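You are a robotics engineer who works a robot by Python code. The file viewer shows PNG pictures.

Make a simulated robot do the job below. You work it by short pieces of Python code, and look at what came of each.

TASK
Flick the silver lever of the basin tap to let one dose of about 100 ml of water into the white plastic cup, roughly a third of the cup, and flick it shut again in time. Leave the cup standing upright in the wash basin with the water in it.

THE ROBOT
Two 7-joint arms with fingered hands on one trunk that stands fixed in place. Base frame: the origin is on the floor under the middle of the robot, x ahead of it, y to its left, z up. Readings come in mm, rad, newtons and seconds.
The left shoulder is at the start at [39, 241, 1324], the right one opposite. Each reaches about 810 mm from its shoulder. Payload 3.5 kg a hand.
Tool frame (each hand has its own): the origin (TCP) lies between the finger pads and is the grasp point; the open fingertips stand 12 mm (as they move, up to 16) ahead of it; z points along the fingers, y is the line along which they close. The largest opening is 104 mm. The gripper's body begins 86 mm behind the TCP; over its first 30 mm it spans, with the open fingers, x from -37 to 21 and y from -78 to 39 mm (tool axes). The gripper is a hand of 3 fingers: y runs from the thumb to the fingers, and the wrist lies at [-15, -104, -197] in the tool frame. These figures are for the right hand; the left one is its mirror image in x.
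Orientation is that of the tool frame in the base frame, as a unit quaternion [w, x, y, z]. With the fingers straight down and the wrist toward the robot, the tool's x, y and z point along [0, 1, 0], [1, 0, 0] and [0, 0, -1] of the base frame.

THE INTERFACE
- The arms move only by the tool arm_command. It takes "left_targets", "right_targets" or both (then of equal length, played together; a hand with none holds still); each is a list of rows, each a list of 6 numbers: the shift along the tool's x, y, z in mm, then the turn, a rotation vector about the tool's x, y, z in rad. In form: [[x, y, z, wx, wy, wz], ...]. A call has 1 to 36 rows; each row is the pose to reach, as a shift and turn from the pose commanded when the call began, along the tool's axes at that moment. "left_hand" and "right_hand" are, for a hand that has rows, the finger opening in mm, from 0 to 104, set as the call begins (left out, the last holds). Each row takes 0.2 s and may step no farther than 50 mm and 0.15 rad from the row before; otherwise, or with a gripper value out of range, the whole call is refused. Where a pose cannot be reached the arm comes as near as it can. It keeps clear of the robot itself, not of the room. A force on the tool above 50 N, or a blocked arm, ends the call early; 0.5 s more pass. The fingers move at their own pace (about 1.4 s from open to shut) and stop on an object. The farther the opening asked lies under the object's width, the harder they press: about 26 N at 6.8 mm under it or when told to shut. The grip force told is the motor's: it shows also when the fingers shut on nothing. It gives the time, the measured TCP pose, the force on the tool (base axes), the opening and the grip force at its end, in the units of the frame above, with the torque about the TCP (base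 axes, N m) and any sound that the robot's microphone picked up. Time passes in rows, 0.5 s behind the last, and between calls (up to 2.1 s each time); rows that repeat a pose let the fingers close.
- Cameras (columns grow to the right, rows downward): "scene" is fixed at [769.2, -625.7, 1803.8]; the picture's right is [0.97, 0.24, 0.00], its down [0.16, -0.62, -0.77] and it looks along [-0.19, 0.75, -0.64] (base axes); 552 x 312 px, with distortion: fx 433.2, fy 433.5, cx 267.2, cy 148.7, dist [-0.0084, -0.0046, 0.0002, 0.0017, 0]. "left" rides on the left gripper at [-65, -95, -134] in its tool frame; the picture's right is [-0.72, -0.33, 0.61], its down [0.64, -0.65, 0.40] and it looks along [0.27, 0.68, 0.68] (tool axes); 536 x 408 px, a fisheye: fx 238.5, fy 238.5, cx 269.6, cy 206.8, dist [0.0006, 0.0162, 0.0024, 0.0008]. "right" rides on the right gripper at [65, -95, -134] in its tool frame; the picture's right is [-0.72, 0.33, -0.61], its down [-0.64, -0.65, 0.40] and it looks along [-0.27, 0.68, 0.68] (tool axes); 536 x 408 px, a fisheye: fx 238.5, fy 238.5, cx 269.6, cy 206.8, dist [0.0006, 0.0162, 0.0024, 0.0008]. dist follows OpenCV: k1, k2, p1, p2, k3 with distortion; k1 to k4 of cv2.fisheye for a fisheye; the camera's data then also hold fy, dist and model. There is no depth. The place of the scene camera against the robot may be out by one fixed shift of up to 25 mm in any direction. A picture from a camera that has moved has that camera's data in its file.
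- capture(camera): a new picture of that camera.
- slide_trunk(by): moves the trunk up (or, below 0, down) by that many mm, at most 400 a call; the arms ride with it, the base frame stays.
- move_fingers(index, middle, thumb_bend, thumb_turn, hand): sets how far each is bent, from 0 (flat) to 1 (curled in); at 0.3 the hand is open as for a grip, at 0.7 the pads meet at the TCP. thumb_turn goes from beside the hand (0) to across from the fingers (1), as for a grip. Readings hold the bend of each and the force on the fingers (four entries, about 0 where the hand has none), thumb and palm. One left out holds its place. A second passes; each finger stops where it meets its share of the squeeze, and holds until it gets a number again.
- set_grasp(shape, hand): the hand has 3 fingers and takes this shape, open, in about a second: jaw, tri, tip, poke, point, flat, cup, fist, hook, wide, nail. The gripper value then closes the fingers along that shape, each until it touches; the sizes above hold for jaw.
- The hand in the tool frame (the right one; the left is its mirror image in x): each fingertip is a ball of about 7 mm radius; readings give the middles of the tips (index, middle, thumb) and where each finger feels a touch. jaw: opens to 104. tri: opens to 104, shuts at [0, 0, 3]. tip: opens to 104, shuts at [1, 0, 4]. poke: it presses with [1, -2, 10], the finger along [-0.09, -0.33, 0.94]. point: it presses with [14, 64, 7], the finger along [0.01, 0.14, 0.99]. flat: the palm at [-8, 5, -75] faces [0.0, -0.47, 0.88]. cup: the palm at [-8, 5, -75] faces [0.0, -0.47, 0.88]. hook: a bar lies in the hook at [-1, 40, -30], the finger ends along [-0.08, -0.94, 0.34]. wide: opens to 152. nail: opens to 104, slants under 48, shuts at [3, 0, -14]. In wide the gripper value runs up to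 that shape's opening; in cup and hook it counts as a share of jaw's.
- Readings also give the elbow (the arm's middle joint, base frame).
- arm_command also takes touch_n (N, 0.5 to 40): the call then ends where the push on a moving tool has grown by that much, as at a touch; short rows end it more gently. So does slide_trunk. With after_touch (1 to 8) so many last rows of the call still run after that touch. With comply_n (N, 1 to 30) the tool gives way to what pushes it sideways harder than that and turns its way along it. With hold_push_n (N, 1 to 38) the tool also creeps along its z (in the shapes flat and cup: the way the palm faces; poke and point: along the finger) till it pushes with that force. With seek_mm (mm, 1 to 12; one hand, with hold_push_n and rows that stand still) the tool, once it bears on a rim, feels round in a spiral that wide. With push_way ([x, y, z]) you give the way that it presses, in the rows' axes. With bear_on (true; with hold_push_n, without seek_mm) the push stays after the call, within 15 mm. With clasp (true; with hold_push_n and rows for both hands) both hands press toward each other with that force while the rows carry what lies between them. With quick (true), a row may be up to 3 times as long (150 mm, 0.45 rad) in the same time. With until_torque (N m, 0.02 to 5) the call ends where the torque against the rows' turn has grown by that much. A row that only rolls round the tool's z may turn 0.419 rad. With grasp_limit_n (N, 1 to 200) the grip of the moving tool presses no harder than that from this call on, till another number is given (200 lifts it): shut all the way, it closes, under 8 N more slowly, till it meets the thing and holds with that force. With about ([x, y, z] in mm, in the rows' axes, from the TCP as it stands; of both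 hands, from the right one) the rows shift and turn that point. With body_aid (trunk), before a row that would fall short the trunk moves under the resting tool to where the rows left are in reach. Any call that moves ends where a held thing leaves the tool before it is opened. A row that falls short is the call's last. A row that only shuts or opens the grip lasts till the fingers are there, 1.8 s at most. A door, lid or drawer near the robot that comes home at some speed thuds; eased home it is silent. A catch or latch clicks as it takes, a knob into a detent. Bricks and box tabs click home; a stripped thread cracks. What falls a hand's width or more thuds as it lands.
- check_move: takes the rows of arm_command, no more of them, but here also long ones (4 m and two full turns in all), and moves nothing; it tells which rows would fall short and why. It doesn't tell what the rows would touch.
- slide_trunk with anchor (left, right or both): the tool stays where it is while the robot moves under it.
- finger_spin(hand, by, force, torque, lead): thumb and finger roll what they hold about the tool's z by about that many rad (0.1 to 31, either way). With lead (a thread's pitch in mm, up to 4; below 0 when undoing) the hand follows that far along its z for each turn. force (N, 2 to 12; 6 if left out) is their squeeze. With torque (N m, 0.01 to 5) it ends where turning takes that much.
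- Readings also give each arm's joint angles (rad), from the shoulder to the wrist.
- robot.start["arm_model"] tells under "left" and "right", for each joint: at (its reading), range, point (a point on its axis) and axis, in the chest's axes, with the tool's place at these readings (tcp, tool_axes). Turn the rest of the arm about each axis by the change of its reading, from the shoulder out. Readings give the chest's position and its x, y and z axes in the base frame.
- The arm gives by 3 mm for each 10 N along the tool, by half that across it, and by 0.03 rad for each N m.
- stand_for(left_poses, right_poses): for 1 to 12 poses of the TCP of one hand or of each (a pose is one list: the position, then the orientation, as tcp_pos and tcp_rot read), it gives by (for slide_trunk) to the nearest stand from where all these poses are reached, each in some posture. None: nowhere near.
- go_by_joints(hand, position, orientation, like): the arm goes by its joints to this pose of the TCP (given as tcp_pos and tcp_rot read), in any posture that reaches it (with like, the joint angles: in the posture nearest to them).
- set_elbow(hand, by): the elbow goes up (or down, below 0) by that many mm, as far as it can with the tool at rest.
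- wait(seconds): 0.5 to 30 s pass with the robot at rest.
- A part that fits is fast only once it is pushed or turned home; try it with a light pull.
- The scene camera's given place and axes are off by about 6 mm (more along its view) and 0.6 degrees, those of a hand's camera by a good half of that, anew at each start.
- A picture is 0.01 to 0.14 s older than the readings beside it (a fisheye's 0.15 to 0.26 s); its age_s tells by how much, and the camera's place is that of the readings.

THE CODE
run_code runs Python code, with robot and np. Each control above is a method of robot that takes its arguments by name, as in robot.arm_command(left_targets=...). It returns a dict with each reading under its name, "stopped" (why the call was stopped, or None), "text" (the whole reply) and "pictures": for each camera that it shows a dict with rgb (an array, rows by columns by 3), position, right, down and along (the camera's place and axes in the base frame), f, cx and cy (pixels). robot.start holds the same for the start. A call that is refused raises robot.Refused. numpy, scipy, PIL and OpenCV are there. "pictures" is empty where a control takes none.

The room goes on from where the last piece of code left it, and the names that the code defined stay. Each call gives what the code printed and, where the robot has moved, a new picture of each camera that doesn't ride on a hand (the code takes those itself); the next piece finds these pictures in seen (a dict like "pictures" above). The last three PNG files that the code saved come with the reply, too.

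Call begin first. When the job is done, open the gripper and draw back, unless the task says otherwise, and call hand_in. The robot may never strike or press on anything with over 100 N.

Request:
begin()

```text
The code runs in /workdir/runs/start0.
t: 0.0
left_tcp_pos: [443.5, 353.7, 1245.7]
left_tcp_rot: [0.0, 0.707, 0.707, 0.0]
left_ft_force: [-0.6, 0.2, 0.3]
left_torque: [0.02, -0.02, 0.01]
left_finger_gap: 103.6
left_grip_force: 0.1
left_shape: jaw
left_bend: [0.3, 0.3, 0.3, 0.97]
left_finger forces: [0.1, 0.0, 0.0, 0.0, 0.0, 0.1]
left_fingertips: [[-6.1, 58.0, 2.1], [11.7, 58.8, 3.7], [0.1, -58.8, 2.5]]
left_joint angles: [0.972, 1.051, -0.284, 2.065, 1.134, -1.824, 0.585]
left_elbow: [177.7, 498.8, 1255.1]
right_tcp_pos: [507.5, -96.6, 1137.2]
right_tcp_rot: [0.0, 0.707, 0.707, 0.001]
right_ft_force: [0.8, 0.1, 0.3]
right_torque: [-0.02, -0.03, -0.02]
right_finger_gap: 103.7
right_grip_force: 0.1
right_shape: jaw
right_bend: [0.3, 0.3, 0.3, 0.97]
right_finger forces: [0.0, 0.0, 0.1, 0.1, 0.0, 0.0]
right_fingertips: [[5.4, 57.5, 3.1], [-11.4, 58.4, 4.2], [0.7, -59.6, 1.8]]
right_joint angles: [1.349, 0.51, -1.206, 1.89, -2.356, 1.651, -1.946]
right_elbow: [307.1, -368.1, 1260.1]
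trunk travel left (down, up): [-420.0, 334.0]
chest position: [19.9, 0.3, 1326.0]
chest axes: [[0.9987, 0.0, -0.0519], [0.0, 1.0, 0.0], [0.0519, 0.0, 0.9987]]
at 0 s; pictures: scene
```

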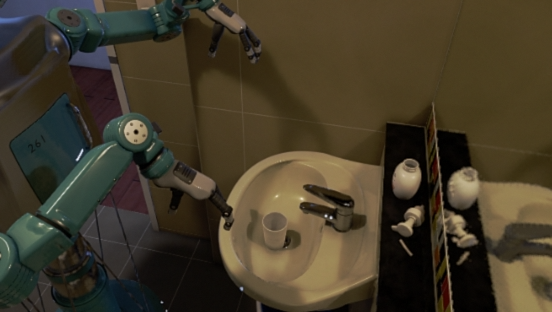

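```python
from PIL import Image
import cv2, json
print(robot.start.keys())
print(robot.start['arm_model'])
def save(p,name,scale=2):
    im=Image.fromarray(p['rgb']); im=im.resize((im.width*scale,im.height*scale),Image.LANCZOS); im.save(name)
P={}
for c in ['scene','left','right']:
    r=robot.capture(camera=c)
    p=r['pictures'][c]; P[c]=p
    print(c,{k:v for k,v in p.items() if k!='rgb'})
    save(p,c+'.png',3 if c=='scene' else 2)
```

```text
dict_keys(['stopped', 'text', 't', 'left_tcp_pos', 'left_tcp_rot', 'left_ft_force', 'left_torque', 'left_finger_gap', 'left_grip_force', 'left_shape', 'left_bend', 'left_finger forces', 'left_fingertips', 'left_joint angles', 'left_elbow', 'right_tcp_pos', 'right_tcp_rot', 'right_ft_force', 'right_torque', 'right_finger_gap', 'right_grip_force', 'right_shape', 'right_bend', 'right_finger forces', 'right_fingertips', 'right_joint angles', 'right_elbow', 'trunk travel left (down, up)', 'chest position', 'chest axes', 'pictures', 'arm_model'])
{'left': {'at': [0.97285, 1.05121, -0.28431, 2.06542, 1.13446, -1.82369, 0.58399], 'range': [[-1.15192, 2.96706], [-0.40143, 2.56563], [-2.56563, 2.56563], [0.03491, 2.51327], [-2.86234, 2.86234], [-2.00713, 2.00713], [-3.00197, 3.00197]], 'point': [[20.0, 173.5, 0.0], [20.0, 240.5, 0.0], [57.1, 319.1, -25.3], [165.1, 498.3, -65.4], [226.4, 470.7, -0.3], [313.1, 369.5, 134.2], [348.4, 369.6, 92.0]], 'axis': [[0.0, -1.0, 0.0], [0.563, 0.0, 0.8265], [-0.4103, -0.8681, 0.2795], [0.5307, -0.4765, -0.7009], [-0.458, 0.5346, -0.7102], [-0.4221, -0.8339, -0.3556], [-0.6429, -0.0012, 0.766]], 'slides': [False, False, False, False, False, False, False], 'tcp': [427.7, 354.7, -57.3], 'tool_axes': [[-0.0003, 1.0, 0.0013], [0.9986, 0.0002, 0.0525], [0.0525, 0.0013, -0.9986]]}, 'right': {'at': [1.34862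, 0.50894, -1.2055, 1.89019, -2.35689, 1.65091, -1.94604], 'range': [[-1.15192, 2.96706], [-0.40143, 2.56563], [-2.56563, 2.56563], [0.03491, 2.51327], [-2.86234, 2.86234], [-2.00713, 2.00713], [-3.00197, 3.00197]], 'point': [[20.0, -173.5, 0.0], [20.0, -240.5, 0.0], [97.1, -284.6, -17.4], [291.9, -364.0, -50.9], [340.2, -287.3, -27.5], [383.5, -111.8, 28.5], [418.9, -111.8, -13.6]], 'axis': [[0.0, -1.0, 0.0], [-0.2203, 0.0, -0.9754], [0.8518, -0.4872, -0.1924], [0.036, -0.312, 0.9494], [0.2286, 0.9274, 0.2961], [-0.7129, 0.3666, -0.5978], [0.6425, 0.0, -0.7663]], 'slides': [False, False, False, False, False, False, False], 'tcp': [498.1, -96.7, -163.0], 'tool_axes': [[0.0001, 1.0, 0.0001], [0.9986, -0.0001, 0.052], [0.052, 0.0001, -0.9986]]}}
scene {'position': array([ 769.2, -625.7, 1803.8]), 'right': array([0.9698, 0.2439, 0.    ]), 'down': array([ 0.156 , -0.6202, -0.7688]), 'along': array([-0.1875,  0.7456, -0.6395]), 'f': 433.2, 'cx': 267.2, 'cy': 148.7, 'fy': 433.5, 'dist': array([-0.0084, -0.0046,  0.0002,  0.0017,  0.    ]), 'model': 'radial', 'age_s': 0.082}
left {'position': array([ 347.7,  287.4, 1380.8]), 'right': array([-0.3252, -0.718 , -0.6155]), 'down': array([-0.6535,  0.6411, -0.4025]), 'along': array([ 0.6835,  0.2713, -0.6776]), 'f': 238.5, 'cx': 269.6, 'cy': 206.8, 'fy': 238.5, 'dist': array([0.0006, 0.0162, 0.0024, 0.0008]), 'model': 'fisheye', 'age_s': 0.18}
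right {'position': array([ 412.9,  -33.3, 1270.6]), 'right': array([ 0.327 , -0.7197,  0.6124]), 'down': array([-0.6526, -0.6407, -0.4045]), 'along': array([ 0.6835, -0.2674, -0.6792]), 'f': 238.5, 'cx': 269.6, 'cy': 206.8, 'fy': 238.5, 'dist': array([0.0006, 0.0162, 0.0024, 0.0008]), 'model': 'fisheye', 'age_s': 0.255}
at 0 s; pictures: scene.png, left.png, right.png
```

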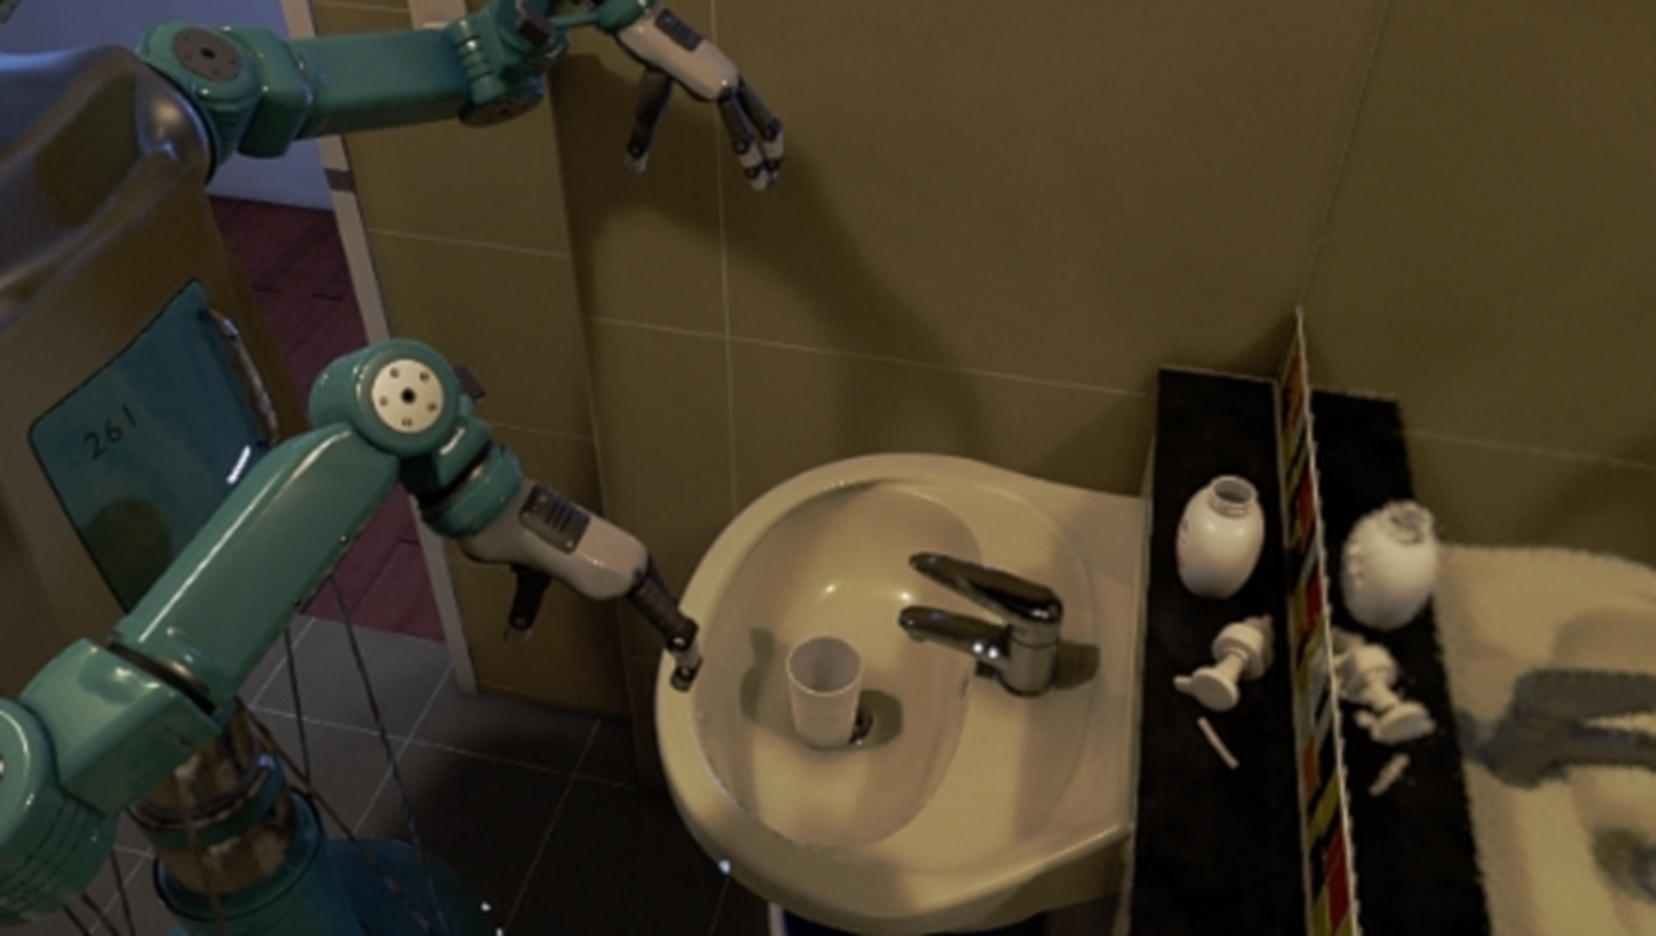

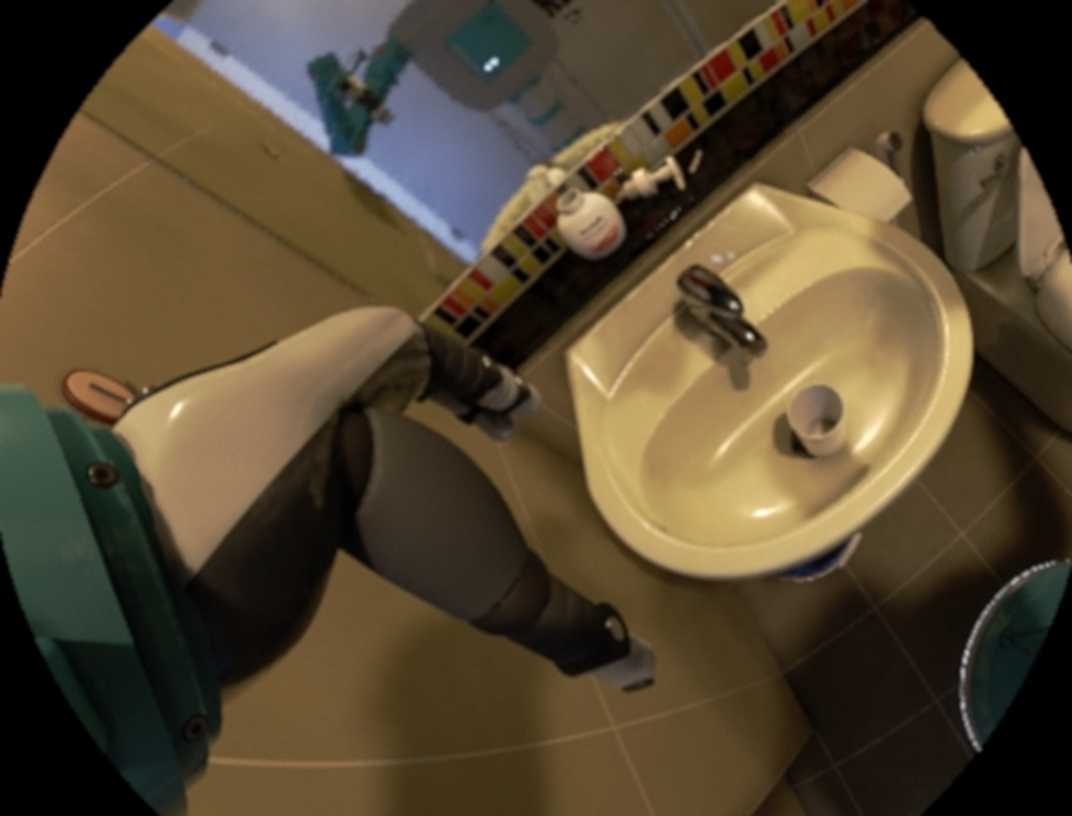

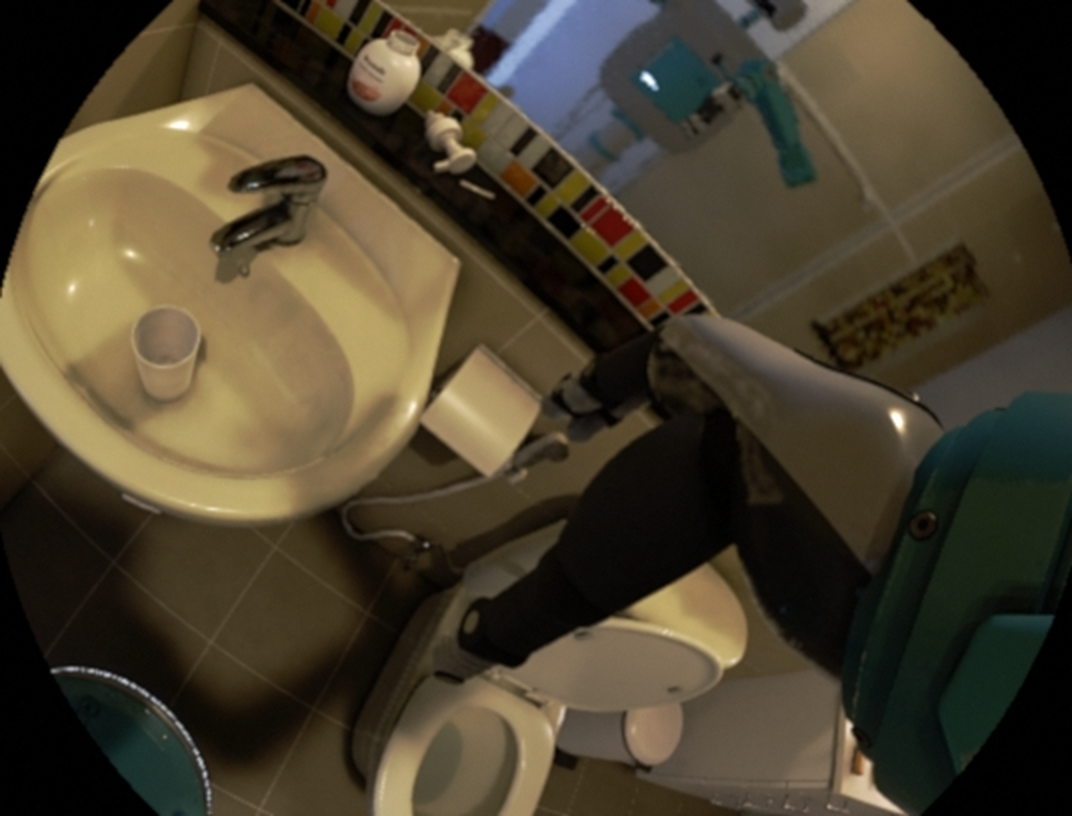

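```python
from scipy.spatial.transform import Rotation as Rot
np.set_printoptions(precision=3,suppress=True,linewidth=150)
def K(p): return np.array([[p['f'],0,p['cx']],[0,p.get('fy',p['f']),p['cy']],[0,0,1.]])
def Rc(p): return np.array([p['right'],p['down'],p['along']]).T
def ray(p,u,v):
    pt=np.array([[[u,v]]],float)
    if p['model']=='fisheye':
        x=(u-p['cx'])/p['f'];y=(v-p['cy'])/p['fy'];td=np.hypot(x,y);k=p['dist'];t=td
        for i in range(30): t=td/(1+k[0]*t**2+k[1]*t**4+k[2]*t**6+k[3]*t**8)
        d=np.array([x/td*np.sin(t),y/td*np.sin(t),np.cos(t)])
    else:
        x,y=cv2.undistortPoints(pt,K(p),np.array(p['dist']))[0,0]; d=np.array([x,y,1.])
    d=Rc(p)@d
    return np.array(p['position']),d/np.linalg.norm(d)
def proj(p,X):
    X=np.atleast_2d(np.array(X,float)); c=(X-p['position'])@Rc(p)
    if p['model']=='fisheye':
        r=np.hypot(c[:,0],c[:,1]);t=np.arctan2(r,c[:,2]);k=p['dist']
        td=t*(1+k[0]*t**2+k[1]*t**4+k[2]*t**6+k[3]*t**8)
        return np.c_[p['cx']+p['f']*td*c[:,0]/r,p['cy']+p['fy']*td*c[:,1]/r]
    return cv2.projectPoints(c,np.zeros(3),np.zeros(3),K(p),np.array(p['dist']))[0][:,0]
def tri(obs):
    A=np.zeros((3,3));b=np.zeros(3)
    for p,u,v in obs:
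        o,d=ray(p,u,v);M=np.eye(3)-np.outer(d,d);A+=M;b+=M@o
    X=np.linalg.solve(A,b)
    return X,[np.round(proj(p,X)[0]-[u,v],1) for p,u,v in obs]
from PIL import ImageDraw
def crop(p,u0,v0,u1,v1,s=6,name=None,pts=None,grid=10,gain=1.0):
    a=np.clip(p['rgb'].astype(float)*gain,0,255).astype(np.uint8)
    im=Image.fromarray(a).crop((u0,v0,u1,v1)).resize(((u1-u0)*s,(v1-v0)*s),Image.BICUBIC)
    d=ImageDraw.Draw(im)
    if grid:
        for u in range((u0//grid+1)*grid,u1,grid):
            x=(u-u0+.5)*s; d.line([x,0,x,8],fill='cyan'); d.text((x-8,9),str(u),fill='cyan')
        for v in range((v0//grid+1)*grid,v1,grid):
            y=(v-v0+.5)*s; d.line([0,y,8,y],fill='cyan'); d.text((10,y-5),str(v),fill='cyan')
    if pts is not None:
        for u,v in proj(p,pts):
            x=(u-u0+.5)*s;y=(v-v0+.5)*s; d.ellipse([x-1.5,y-1.5,x+1.5,y+1.5],fill='red')
    if name: im.save(name)
    return im
crop(P['scene'],245,170,375,260,8,'a.png',gain=1.4)
crop(P['left'],325,120,445,240,8,'b.png',gain=1.2)
crop(P['right'],55,65,175,210,7,'c.png',gain=1.2)
```

```text
at 0 s; pictures: a.png, b.png, c.png
```

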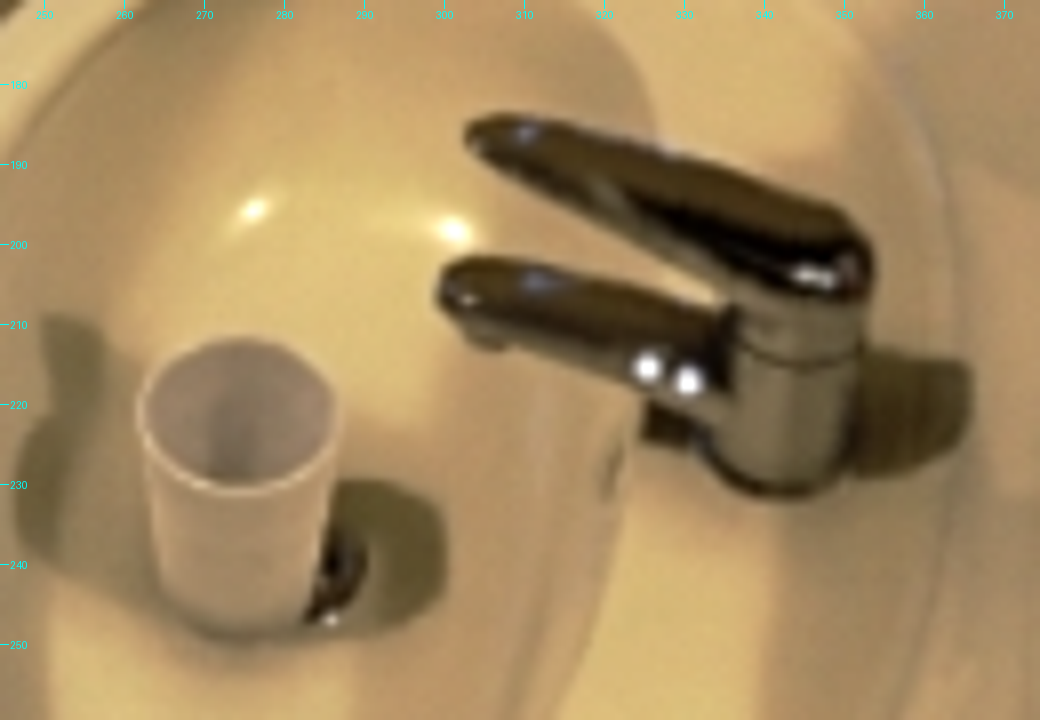

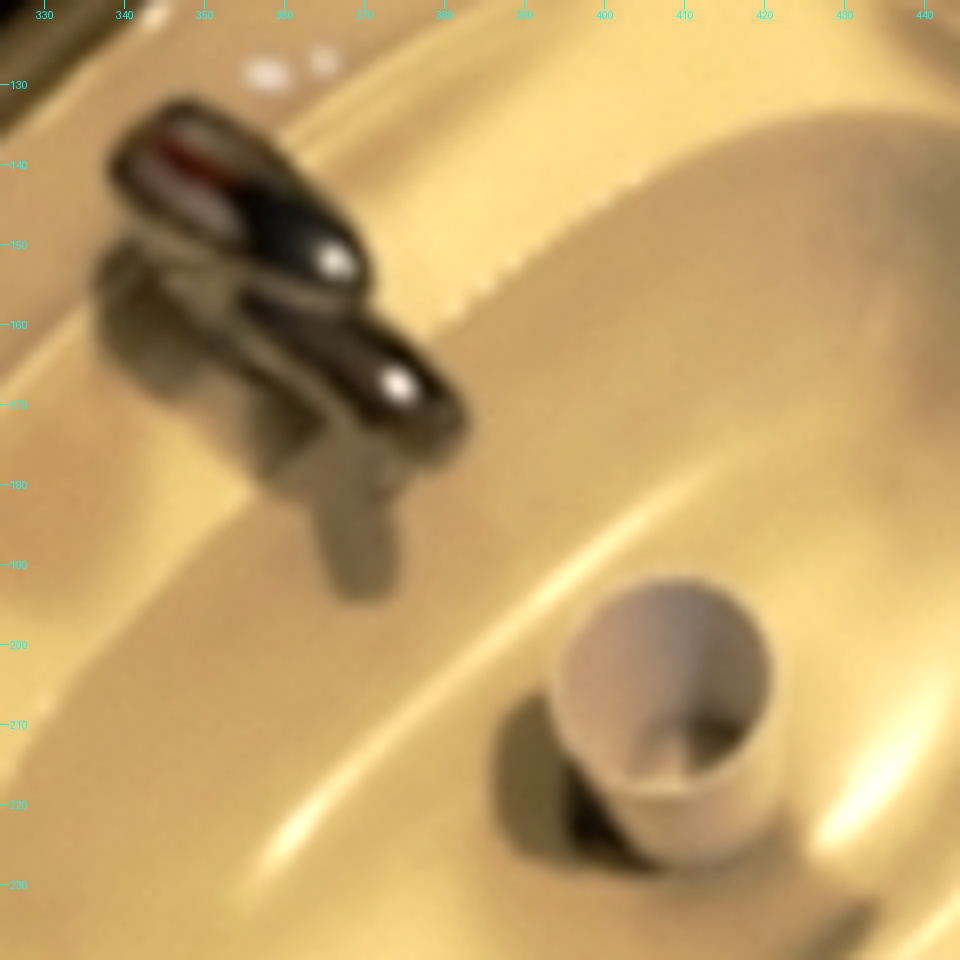

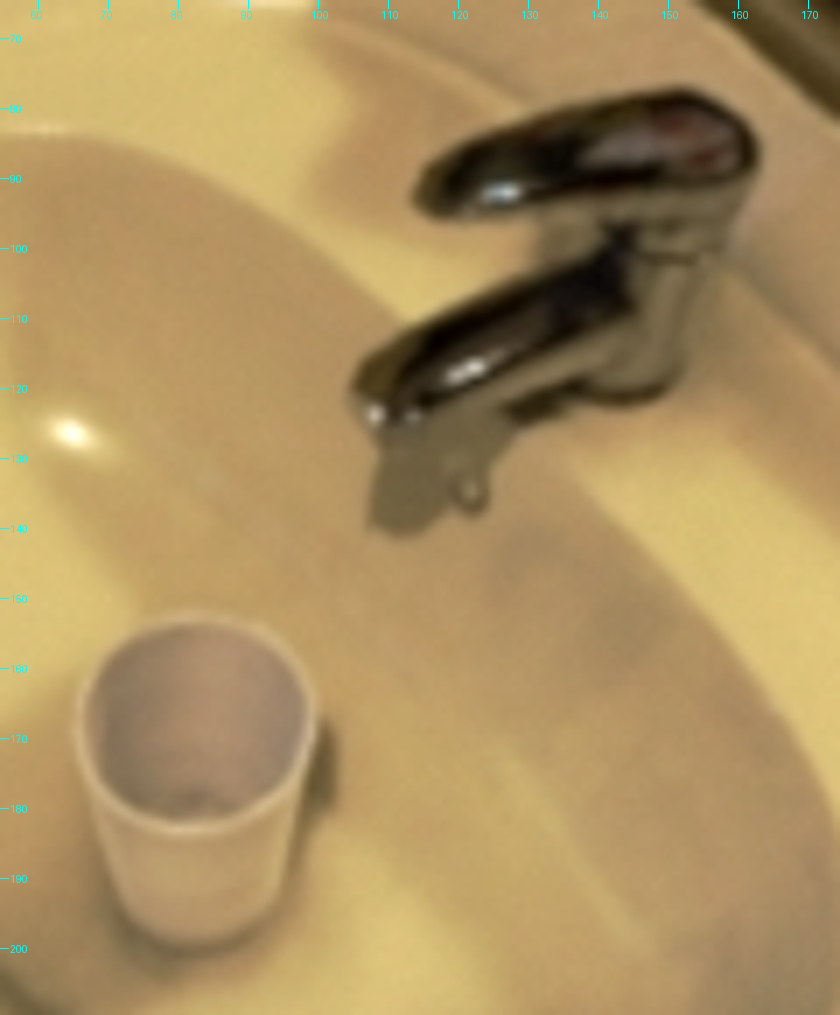

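```python
S,L,R_=P['scene'],P['left'],P['right']
for n,o in dict(cuprim=[(274.3,221.2),(407.5,204.8),(82.5,167.7)],
                levertip=[(302.7,186.5),(369.5,156),(114,93.5)],
                spouttip=[(299.2,205.5),(381.5,175),(105.5,122.5)],
                cap=[(346,201),(346,140),(153,85)],
                cupbot=[(273,241.5),(411,217),(82.7,190)]).items():
    print(n,tri([(S,*o[0]),(L,*o[1]),(R_,*o[2])]), tri([(L,*o[1]),(R_,*o[2])]))
```

```text
cuprim (array([588.739, 182.294, 838.275]), [array([0.5, 1.2]), array([ 1. , -0.7]), array([-2.2, -1.6])]) (array([595.062, 182.836, 824.889]), [array([ 0., -0.]), array([-0.,  0.])])
levertip (array([661.25 , 193.456, 984.157]), [array([0.2, 1.7]), array([ 1.2, -0.1]), array([-1.2, -3.4])]) (array([668.035, 193.394, 975.018]), [array([0.6, 0.7]), array([ 0.8, -0.8])])
spouttip (array([654.853, 192.181, 912.476]), [array([-0.,  1.]), array([ 0.4, -0.3]), array([-0.9, -1.6])]) (array([658.673, 192.067, 906.044]), [array([0.2, 0.2]), array([ 0.2, -0.2])])
cap (array([776.793, 195.262, 952.898]), [array([-0.9,  2.6]), array([-0.1, -0.3]), array([-0.8, -3.1])]) (array([783.599, 193.857, 943.354]), [array([0.3, 0.3]), array([ 0.4, -0.4])])
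cupbot (array([588.56 , 180.809, 749.982]), [array([1.4, 0.5]), array([2.3, 0.3]), array([-1.2, -1.9])]) (array([596.145, 182.41 , 734.494]), [array([0.8, 0.8]), array([ 0.9, -1.2])])
at 0 s; pictures: none, as the robot has not moved
```

```python
for n,o in dict(basin_backleft=[(381.5,166),(284,176.5),(126,42.5)],
                basin_backright=[(376,275),(377,92),(229,130)],
                bottle_top=[(411,164),(285,99),(202,19)],
                ).items():
    print(n,tri([(S,*o[0]),(L,*o[1]),(R_,*o[2])]), tri([(L,*o[1]),(R_,*o[2])]))
def hit(p,u,v,ax,val):
    o,d=ray(p,u,v); return o+d*(val-o[ax])/d[ax]
for z in (850,870):
    print(z,[hit(S,u,v,2,z) for u,v in [(219,238),(300,151),(300,306),(343,228)]])
print('wall floor',hit(S,157,231,2,0),hit(S,210,238,2,0),hit(L,394,335,2,0),hit(L,406,367,2,0))
def q2R(q): return Rot.from_quat([q[1],q[2],q[3],q[0]]).as_matrix()
def R2q(R):
    q=Rot.from_matrix(R).as_quat(); return [q[3],q[0],q[1],q[2]]
ST={'r':robot.start}
def pose(h): 
    r=ST['r']; return np.array(r[h+'_tcp_pos'],float),q2R(r[h+'_tcp_rot'])
def rows_to(h,pos,R=None,step=35,astep=0.11,n=None,frm=None):
    p0,R0=frm or pose(h)
    if R is None: R=R0
    d=R0.T@(np.array(pos,float)-p0); w=Rot.from_matrix(R0.T@R).as_rotvec()
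    if n is None: n=int(max(1,np.ceil(np.linalg.norm(d)/step),np.ceil(np.linalg.norm(w)/astep)))
    return [list(np.r_[d,w]*(i+1)/n) for i in range(n)]
def show(r,h):
    ST['r']=r
    print('t',r['t'],'stop',r['stopped'],'pos',r[h+'_tcp_pos'],'rot',r[h+'_tcp_rot'],'F',r[h+'_ft_force'],'gap',r[h+'_finger_gap'],'grip',r[h+'_grip_force'],'elbow',r[h+'_elbow'])
def mv(h,pos,R=None,step=35,astep=0.11,n=None,**kw):
    rows=rows_to(h,pos,R,step,astep,n)
    r=robot.arm_command(**{h+'_targets':rows},**kw); show(r,h); return r
def chk(h,pos,R=None):
    r=robot.check_move(**{h+'_targets':rows_to(h,pos,R)}); print(r['text']); return r
def cap(c):
    return robot.capture(camera=c)['pictures'][c]
R0=np.array([[0,1,0],[1,0,0],[0,0,-1.]]).T
def rx(a): return Rot.from_euler('x',a,degrees=True).as_matrix()
def ry(a): return Rot.from_euler('y',a,degrees=True).as_matrix()
def rz(a): return Rot.from_euler('z',a,degrees=True).as_matrix()
chk('right',[620,0,1000],rx(30)@R0)
chk('right',[640,20,960],rx(55)@R0)
```

```text
basin_backleft (array([865.549, 388.332, 924.13 ]), [array([-0.7,  3.5]), array([-0.6, -0.5]), array([-1.2, -3.2])]) (array([876.901, 390.671, 910.306]), [array([0.1, 0.1]), array([ 0.1, -0.1])])
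basin_backright (array([870.741,  10.216, 920.627]), [array([-1. ,  1.4]), array([-0.2,  0. ]), array([ 0.1, -1.4])]) (array([872.54 ,   8.195, 917.243]), [array([0.2, 0.3]), array([ 0.3, -0.3])])
bottle_top (array([ 918.234,  238.051, 1076.319]), [array([-1.4,  3.5]), array([-1.2,  0.4]), array([ 0.8, -2.8])]) (array([ 918.686,  235.246, 1071.992]), [array([0.5, 0.7]), array([ 0.8, -0.6])])
850 [array([454.344,  80.182, 850.   ]), array([601.333, 501.785, 850.   ]), array([709.412, -66.295, 850.   ]), array([782.16 , 199.358, 850.   ])]
870 [array([460.947,  65.38 , 870.   ]), array([604.853, 478.143, 870.   ]), array([710.666, -78.025, 870.   ]), array([781.888, 182.058, 870.   ])]
wall floor [-160.893  672.534    0.   ] [128.144 697.706   0.   ] [391.524 529.248   0.   ] [201.836 558.742   0.   ]
every row is in reach
right fingertips at the last pose, as now bent (base frame): [[678.0, 6.0, 1000.0], [679.0, -8.0, 990.0], [561.0, 1.0, 998.0]]
every row is in reach
right fingertips at the last pose, as now bent (base frame): [[698.0, 26.0, 962.0], [699.0, 17.0, 948.0], [581.0, 21.0, 958.0]]
at 0 s; pictures: scene
```

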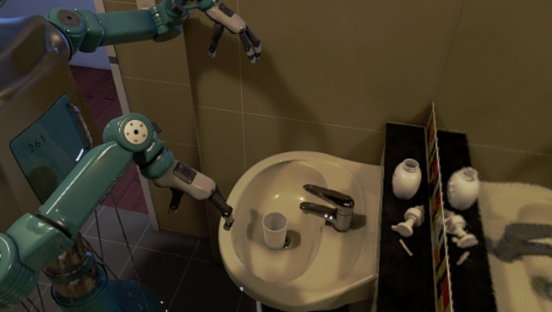

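```python
mv('right',[610,40,990],rx(20)@R0)
V=[]
p=cap('right');V.append(p);save(p,'a.png');print(p['position'])
```

```text
t 1.9 stop None pos [610.2, 37.8, 990.2] rot [-0.122, 0.698, 0.695, 0.121] F [0.5, 0.8, 0.3] gap 103.7 grip 0.0 elbow [314.3, -242.2, 1192.7]
[ 517.    52.4 1137.4]
at 2 s; pictures: scene, a.png
```

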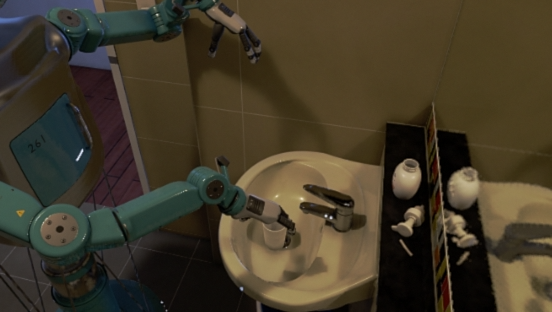

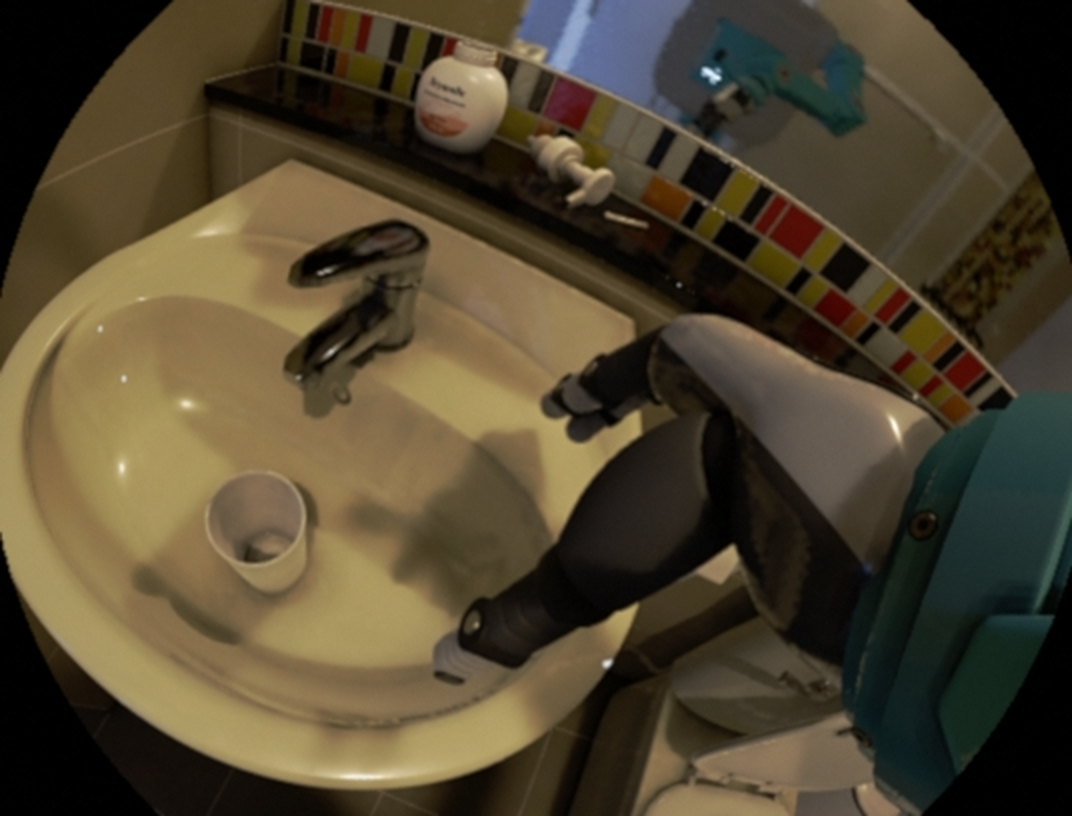

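```python
chk('right',[700,70,975],rx(80)@R0)
mv('right',[700,70,975],rx(80)@R0)
p=cap('right');V.append(p);save(p,'a.png');print(p['position'])
```

```text
right hand would fall short: row 6, 7, 8, 9, 10 (row 6: joint 7 at its end (1 is at the shoulder); short by 8.0 mm and 0.087 rad; the last pose is in reach with the trunk moved by -200.0 mm; with body_aid the robot looks for a place from which the rows are in reach)
right fingertips at the last pose, as now bent (base frame): [[758.0, 76.0, 980.0], [759.0, 75.0, 963.0], [641.0, 74.0, 974.0]]
t 3.4 stop None pos [656.7, 57.2, 982.0] rot [-0.308, 0.636, 0.639, 0.303] F [-0.7, 0.7, 0.2] gap 103.7 grip 0.0 elbow [303.0, -195.7, 1183.0]
[ 564.    -8.4 1117.8]
at 3 s; pictures: scene, a.png
```

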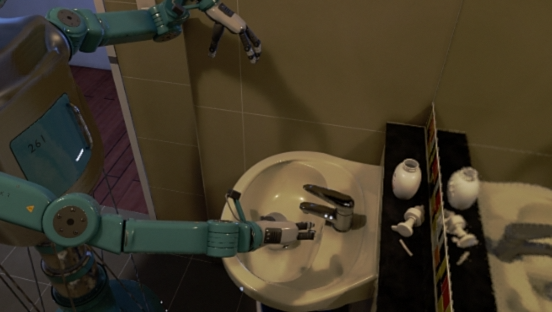

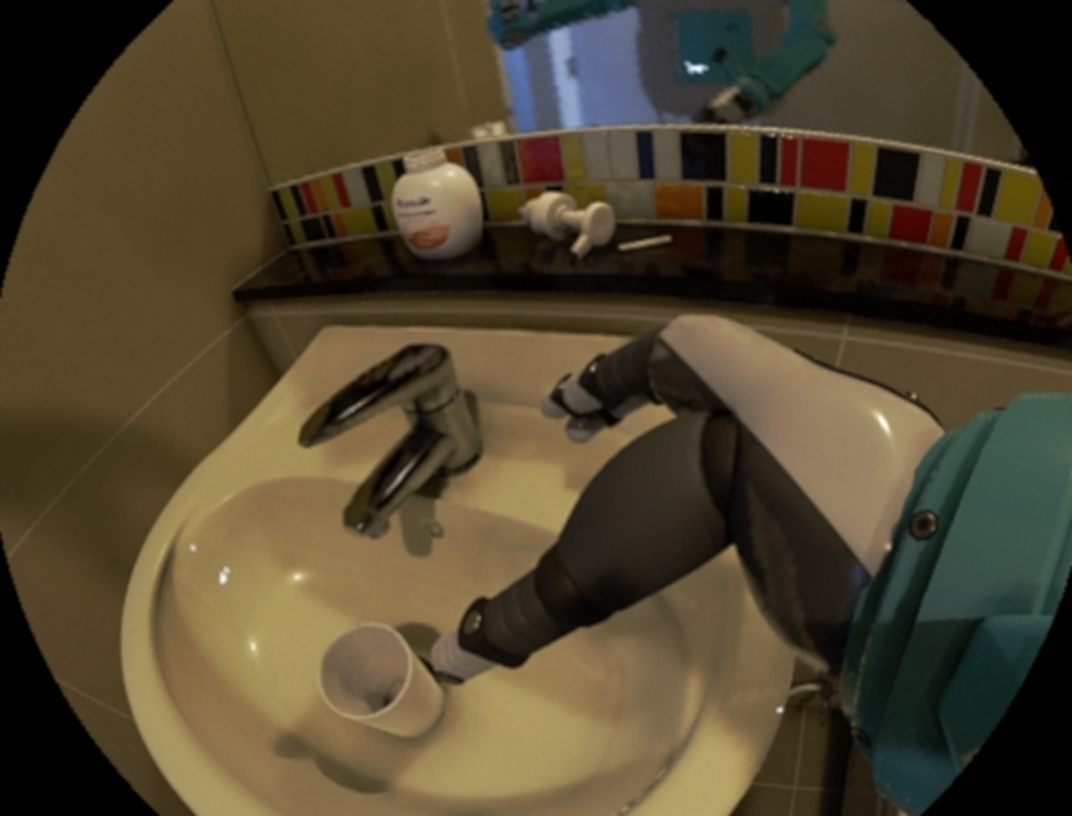

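```python
print(ST['r']['text'])
crop(V[0],90,100,230,305,5,'a.png',gain=1.5)
crop(V[1],135,160,255,280,8,'b.png',gain=1.6)
crop(V[1],135,290,255,400,8,'c.png',gain=1.6)
```

```text
t: 3.4
left_tcp_pos: [443.6, 353.8, 1245.7]
left_tcp_rot: [0.0, 0.707, 0.707, 0.0]
left_ft_force: [0.5, 0.4, 0.7]
left_torque: [0.04, -0.04, 0.01]
left_finger_gap: 103.6
left_grip_force: 0.0
left_shape: jaw
left_bend: [0.3, 0.3, 0.3, 0.97]
left_finger forces: [0.0, 0.0, 0.0, 0.0, 0.0, 0.0]
left_fingertips: [[-6.1, 58.0, 2.1], [11.7, 58.8, 3.7], [0.1, -58.8, 2.5]]
left_joint angles: [0.974, 1.051, -0.284, 2.065, 1.134, -1.824, 0.585]
left_elbow: [177.7, 498.8, 1255.1]
right_tcp_pos: [656.7, 57.2, 982.0]
right_tcp_rot: [-0.308, 0.636, 0.639, 0.303]
right_ft_force: [-0.7, 0.7, 0.2]
right_torque: [-0.03, 0.01, 0.0]
right_finger_gap: 103.7
right_grip_force: 0.0
right_shape: jaw
right_bend: [0.3, 0.3, 0.3, 0.97]
right_finger forces: [0.0, 0.1, 0.1, 0.0, 0.0, 0.0]
right_fingertips: [[5.4, 57.5, 3.1], [-11.4, 58.4, 4.2], [0.7, -59.6, 1.8]]
right_joint angles: [1.073, -0.079, -0.89, 0.415, -1.566, 0.463, -3.033]
right_elbow: [303.0, -195.7, 1183.0]
right hand out of reach, approached as far as the arm can: row 6 (row 6: joint 7 at its end (1 is at the shoulder); short by 8.0 mm and 0.087 rad)
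right joints allow a turn about the tool's z of: [0.0, 0.0]
trunk travel left (down, up): [-420.0, 334.0]
chest position: [19.9, 0.4, 1326.0]
chest axes: [[0.9987, 0.0, -0.0519], [0.0, 1.0, -0.0001], [0.0519, 0.0001, 0.9987]]
at 3 s; pictures: a.png, b.png, c.png
```

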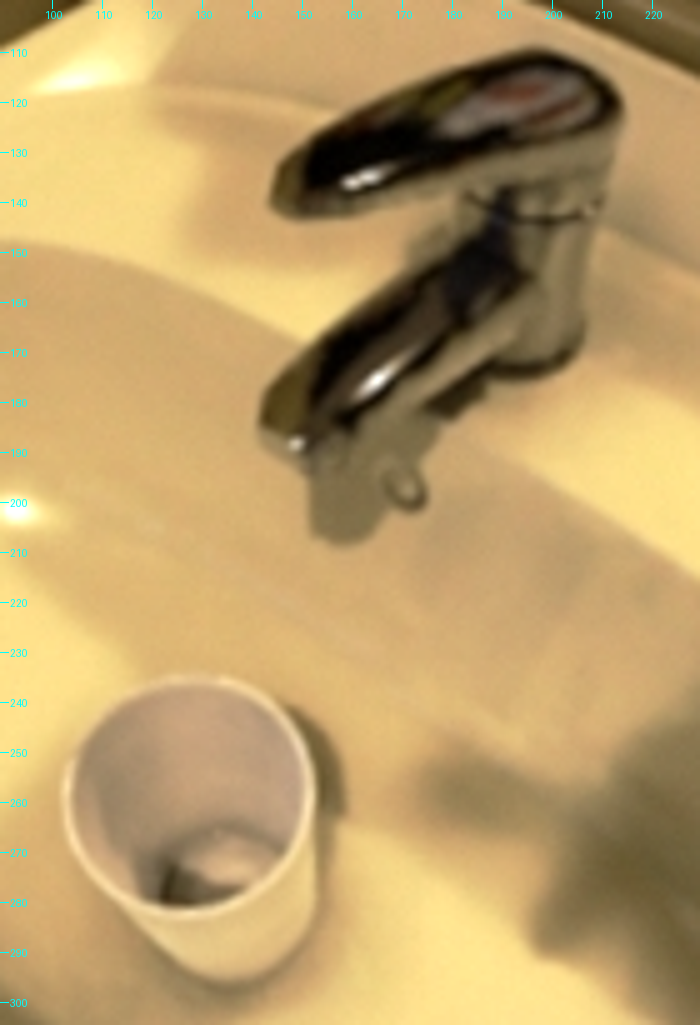

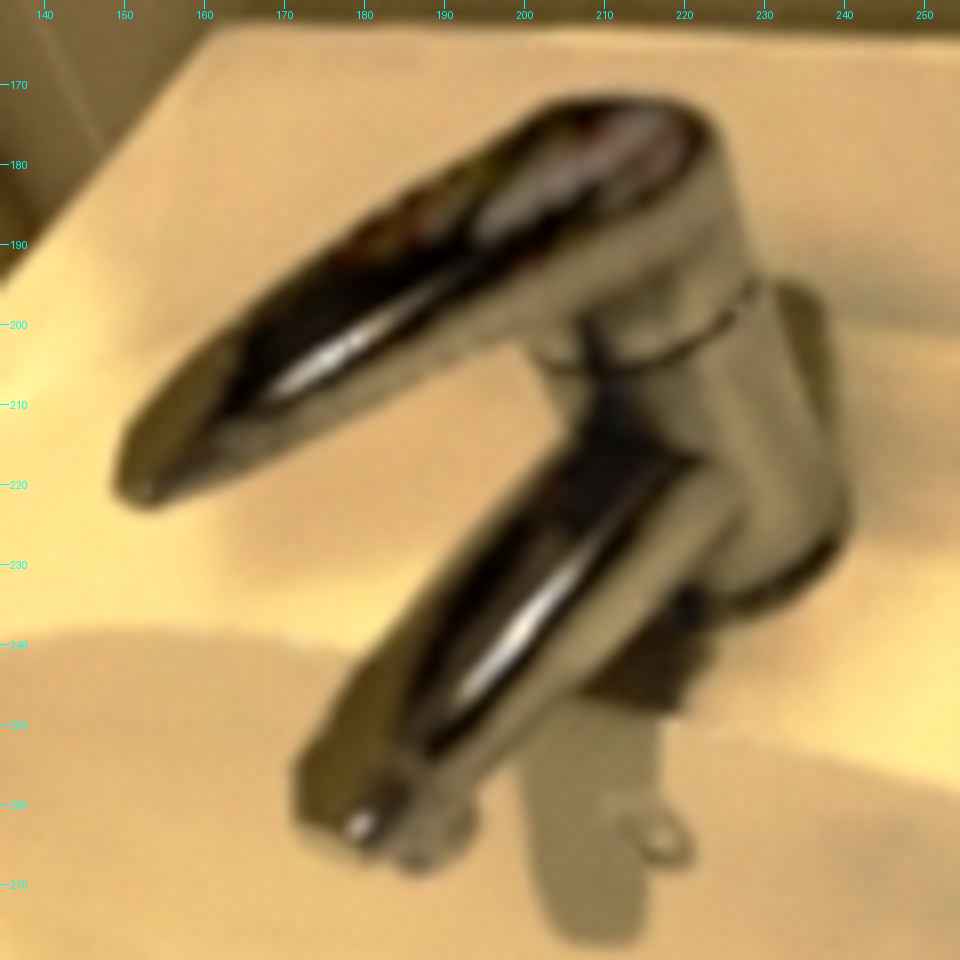

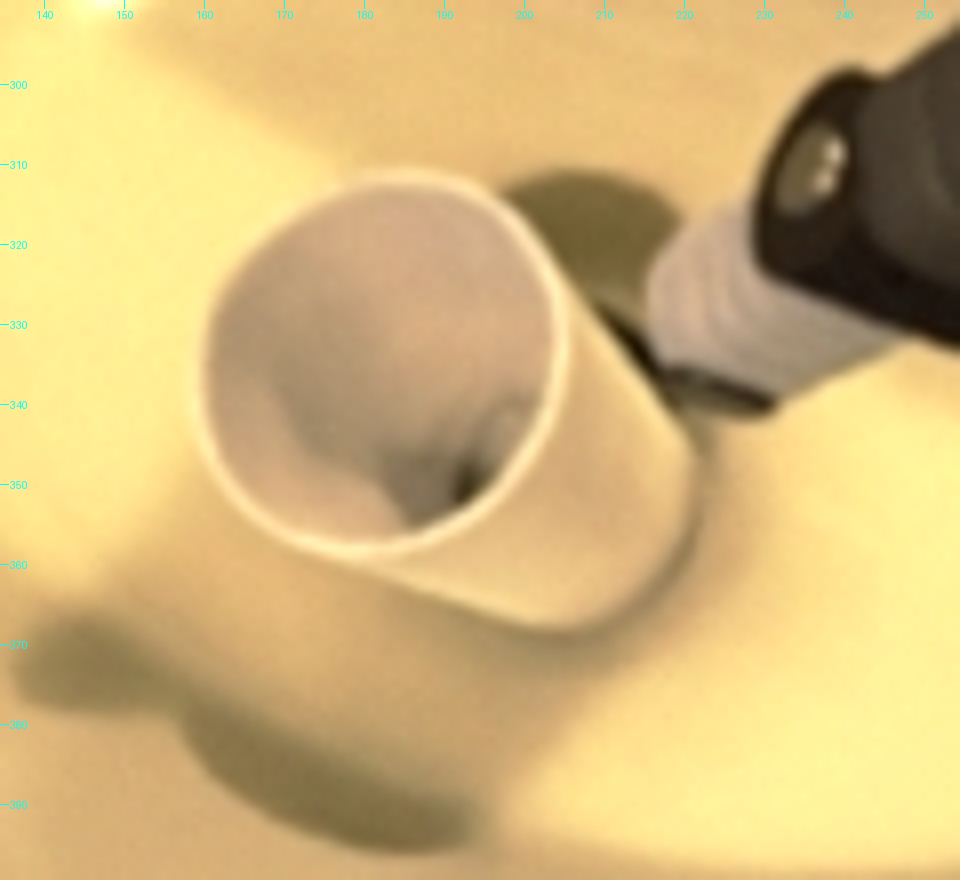

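```python
from scipy.optimize import least_squares, minimize
from scipy.ndimage import map_coordinates, gaussian_filter
def circ(c,r,n=72,nrm=None):
    t=np.linspace(0,2*np.pi,n,endpoint=False)
    pts=np.c_[r*np.cos(t),r*np.sin(t),0*t]
    if nrm is not None: pts=pts@Rot.from_rotvec([nrm[0],nrm[1],0]).as_matrix().T
    return pts+np.array(c)
def distcurve(p,pts3,uv):
    q=proj(p,pts3); uv=np.array(uv,float)
    return np.min(np.linalg.norm(q[None]-uv[:,None],axis=2),axis=1)
def c2p(u0,v0,s,l): return [(u0+x/s-.5,v0+y/s-.5) for x,y in l]
rimobs=[(V[0],c2p(90,100,5,[(195,678),(312,790),(185,912),(67,795),(105,715),(280,715),(280,872),(100,875)])),
(V[1],c2p(135,290,8,[(405,175),(562,330),(365,551),(200,380),(250,245),(515,220),(500,492),(250,510)])),
(R_,c2p(55,65,7,[(200,616),(315,715),(190,828),(79,725)])),
(L,c2p(325,120,8,[(675,573),(778,680),(660,788),(553,685)]))]
f=lambda x:np.concatenate([distcurve(p,circ(x[:3],x[3],720),uv) for p,uv in rimobs])
s=least_squares(f,[595,182,826,35],diff_step=1e-3);print(s.x,s.fun)
botobs=[(V[0],c2p(90,100,5,[(235,982),(290,958),(180,962),(315,915)])),
(V[1],c2p(135,290,8,[(697,480),(670,570),(600,622),(540,628)])),
(R_,c2p(55,65,7,[(195,945),(260,920),(140,925)])),
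(L,c2p(325,120,8,[(700,865),(760,835)]))]
f=lambda x:np.concatenate([distcurve(p,circ(x[:3],x[3],720),uv) for p,uv in botobs])
s2=least_squares(f,[595,182,735,26],diff_step=1e-3);print(s2.x,s2.fun)
print('levertip',tri([(V[0],144,140),(V[1],149,221),(L,369.5,156),(R_,114,93.5)]))
print('spouttip',tri([(V[0],143,186),(V[1],172.5,261.5),(L,381.5,175),(R_,105.5,122.5)]))
print('overflow',tri([(V[0],170.5,196.5),(V[1],217,264),(R_,121.5,135)]))
print('ring',tri([(V[0],196,137),(V[1],214,197),(R_,147.5,97.5)]))
print('aerator on y=192',hit(V[1],187,263,1,192),hit(S,305.3,210.5,1,187))
print('shelf corner',tri([(V[0],103,43),(V[1],117,146)]))
print('basin bl',tri([(V[0],146,79.5),(V[1],161.5,163),(L,284,176.5),(R_,126,42.5)]))
```

```text
[598.52  183.821 834.268  35.015] [0.321 1.15  0.267 1.416 1.311 0.33  1.07  1.627 1.854 1.37  1.774 1.314 2.709 0.291 1.921 0.256 3.101 0.208 3.453 1.178 1.305 2.397 2.138 1.264]
[599.174 187.753 734.114  27.451] [0.204 0.82  0.86  2.22  1.559 3.34  2.318 0.412 2.108 1.923 1.993 0.237 1.936]
levertip (array([667.417, 193.287, 978.463]), [array([-0.5, -0.1]), array([0.9, 3.2]), array([ 0.3, -0.1]), array([ 0.9, -2.1])])
spouttip (array([660.043, 192.697, 911.539]), [array([-0.8,  1.3]), array([0.8, 5.5]), array([-1. , -1.2]), array([ 0.9, -2.7])])
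overflow (array([721.517, 191.361, 830.437]), [array([-0.2,  1.2]), array([0.8, 2.7]), array([ 0.9, -2.7])])
ring (array([755.829, 176.388, 938.543]), [array([0.8, 0.2]), array([-1.1,  4. ]), array([ 1.7, -2. ])])
aerator on y=192 [679.417 192.    895.18 ] [673.365 187.    906.734]
shelf corner (array([840.012, 480.069, 992.629]), [array([ 0.8, -1.7]), array([0. , 1.6])])
basin bl (array([868.475, 384.946, 922.557]), [array([-2.4,  0.1]), array([2.1, 2.7]), array([ 0.2, -1.6]), array([ 0.3, -2.3])])
at 3 s; pictures: none, as the robot has not moved
```

```python
r=robot.wait(seconds=1.0);show(r,'right')
p=cap('right');print(p['position'],p['along'],V[1]['position'],V[1]['along'],p['age_s'])
crop(p,135,160,255,280,8,'b.png',gain=1.6)
V.append(p)
```

```text
t 4.4 stop None pos [656.8, 57.1, 982.0] rot [-0.305, 0.637, 0.64, 0.303] F [-0.6, 0.5, -0.6] gap 103.7 grip 0.0 elbow [303.0, -195.7, 1183.0]
[ 562.6   -7.7 1115.6] [ 0.681  0.361 -0.637] [ 564.    -8.4 1117.8] [ 0.68   0.366 -0.636] 0.229
at 4 s; pictures: scene, b.png
```

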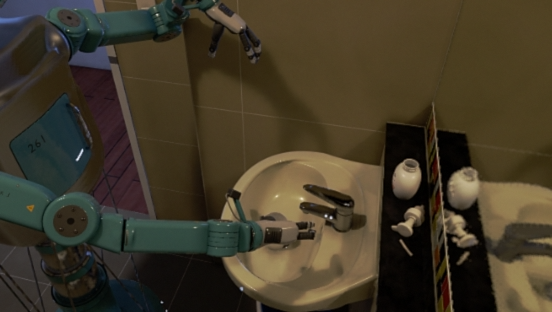

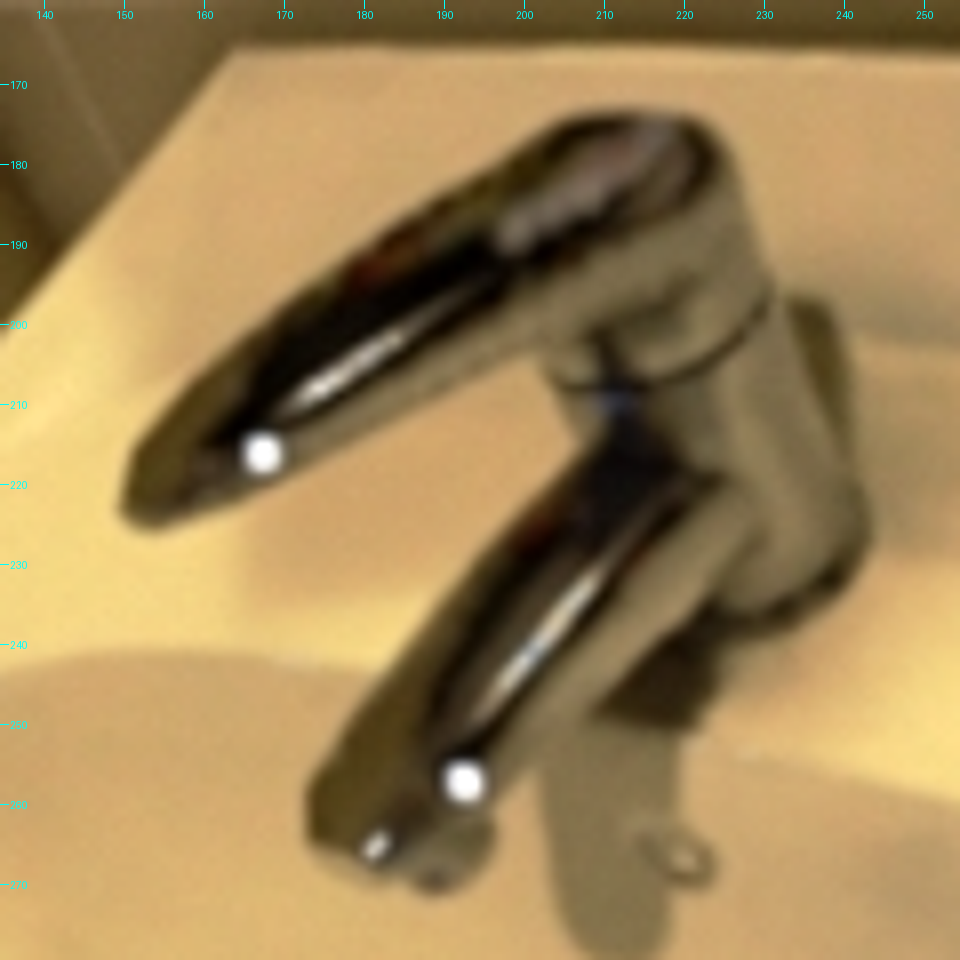

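```python
import time
for T in (0.5,1.0,2.0):
    F=[];ts=[]
    for i in range(8):
        r=robot.wait(seconds=T);F.append(r['left_ft_force']+r['right_ft_force'] if isinstance(r['left_ft_force'],list) else np.r_[r['left_ft_force'],r['right_ft_force']]);ts.append(r['t'])
    F=np.array(F);print(T,F.mean(0),F.std(0),np.diff(ts))
print(r['text'])
ST['r']=r
```

```text
0.5 [-0.037  0.1   -0.05  -0.037  0.225 -0.088] [0.415 0.469 0.502 0.466 0.386 0.584] [0.5 0.5 0.5 0.5 0.5 0.5 0.5]
1.0 [ 0.2   -0.025  0.125 -0.237  0.15   0.05 ] [0.25  0.39  0.572 0.412 0.418 0.458] [1. 1. 1. 1. 1. 1. 1.]
2.0 [ 0.237  0.112 -0.387  0.188 -0.112 -0.125] [0.581 0.451 0.496 0.431 0.434 0.273] [2. 2. 2. 2. 2. 2. 2.]
t: 32.4
left_tcp_pos: [443.5, 353.7, 1245.7]
left_tcp_rot: [0.0, 0.707, 0.707, 0.0]
left_ft_force: [0.2, -0.5, -0.7]
left_mean force: [0.13, -0.03, 0.18]
left_torque: [0.01, 0.0, 0.01]
left_finger_gap: 103.6
left_grip_force: 0.1
left_shape: jaw
left_bend: [0.3, 0.3, 0.3, 0.97]
left_finger forces: [0.1, 0.1, 0.0, 0.0, 0.1, 0.0]
left_fingertips: [[-6.1, 58.0, 2.1], [11.7, 58.8, 3.7], [0.1, -58.8, 2.5]]
left_joint angles: [0.972, 1.051, -0.284, 2.065, 1.134, -1.824, 0.585]
left_elbow: [177.7, 498.8, 1255.1]
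right_tcp_pos: [656.8, 57.1, 981.9]
right_tcp_rot: [-0.305, 0.637, 0.64, 0.303]
right_ft_force: [0.2, 0.3, -0.1]
right_mean force: [-0.05, 0.1, 0.08]
right_torque: [0.02, 0.03, 0.01]
right_finger_gap: 103.7
right_grip_force: 0.1
right_shape: jaw
right_bend: [0.3, 0.3, 0.3, 0.97]
right_finger forces: [0.0, 0.0, 0.0, 0.0, 0.0, 0.0]
right_fingertips: [[5.4, 57.5, 3.1], [-11.4, 58.4, 4.2], [0.7, -59.6, 1.8]]
right_joint angles: [1.073, -0.077, -0.895, 0.417, -1.571, 0.461, -3.026]
right_elbow: [303.0, -195.7, 1183.0]
trunk travel left (down, up): [-420.0, 334.0]
chest position: [19.9, 0.3, 1326.0]
chest axes: [[0.9987, 0.0, -0.0519], [0.0, 1.0, 0.0], [0.0519, 0.0, 0.9987]]
at 32 s; pictures: scene
```

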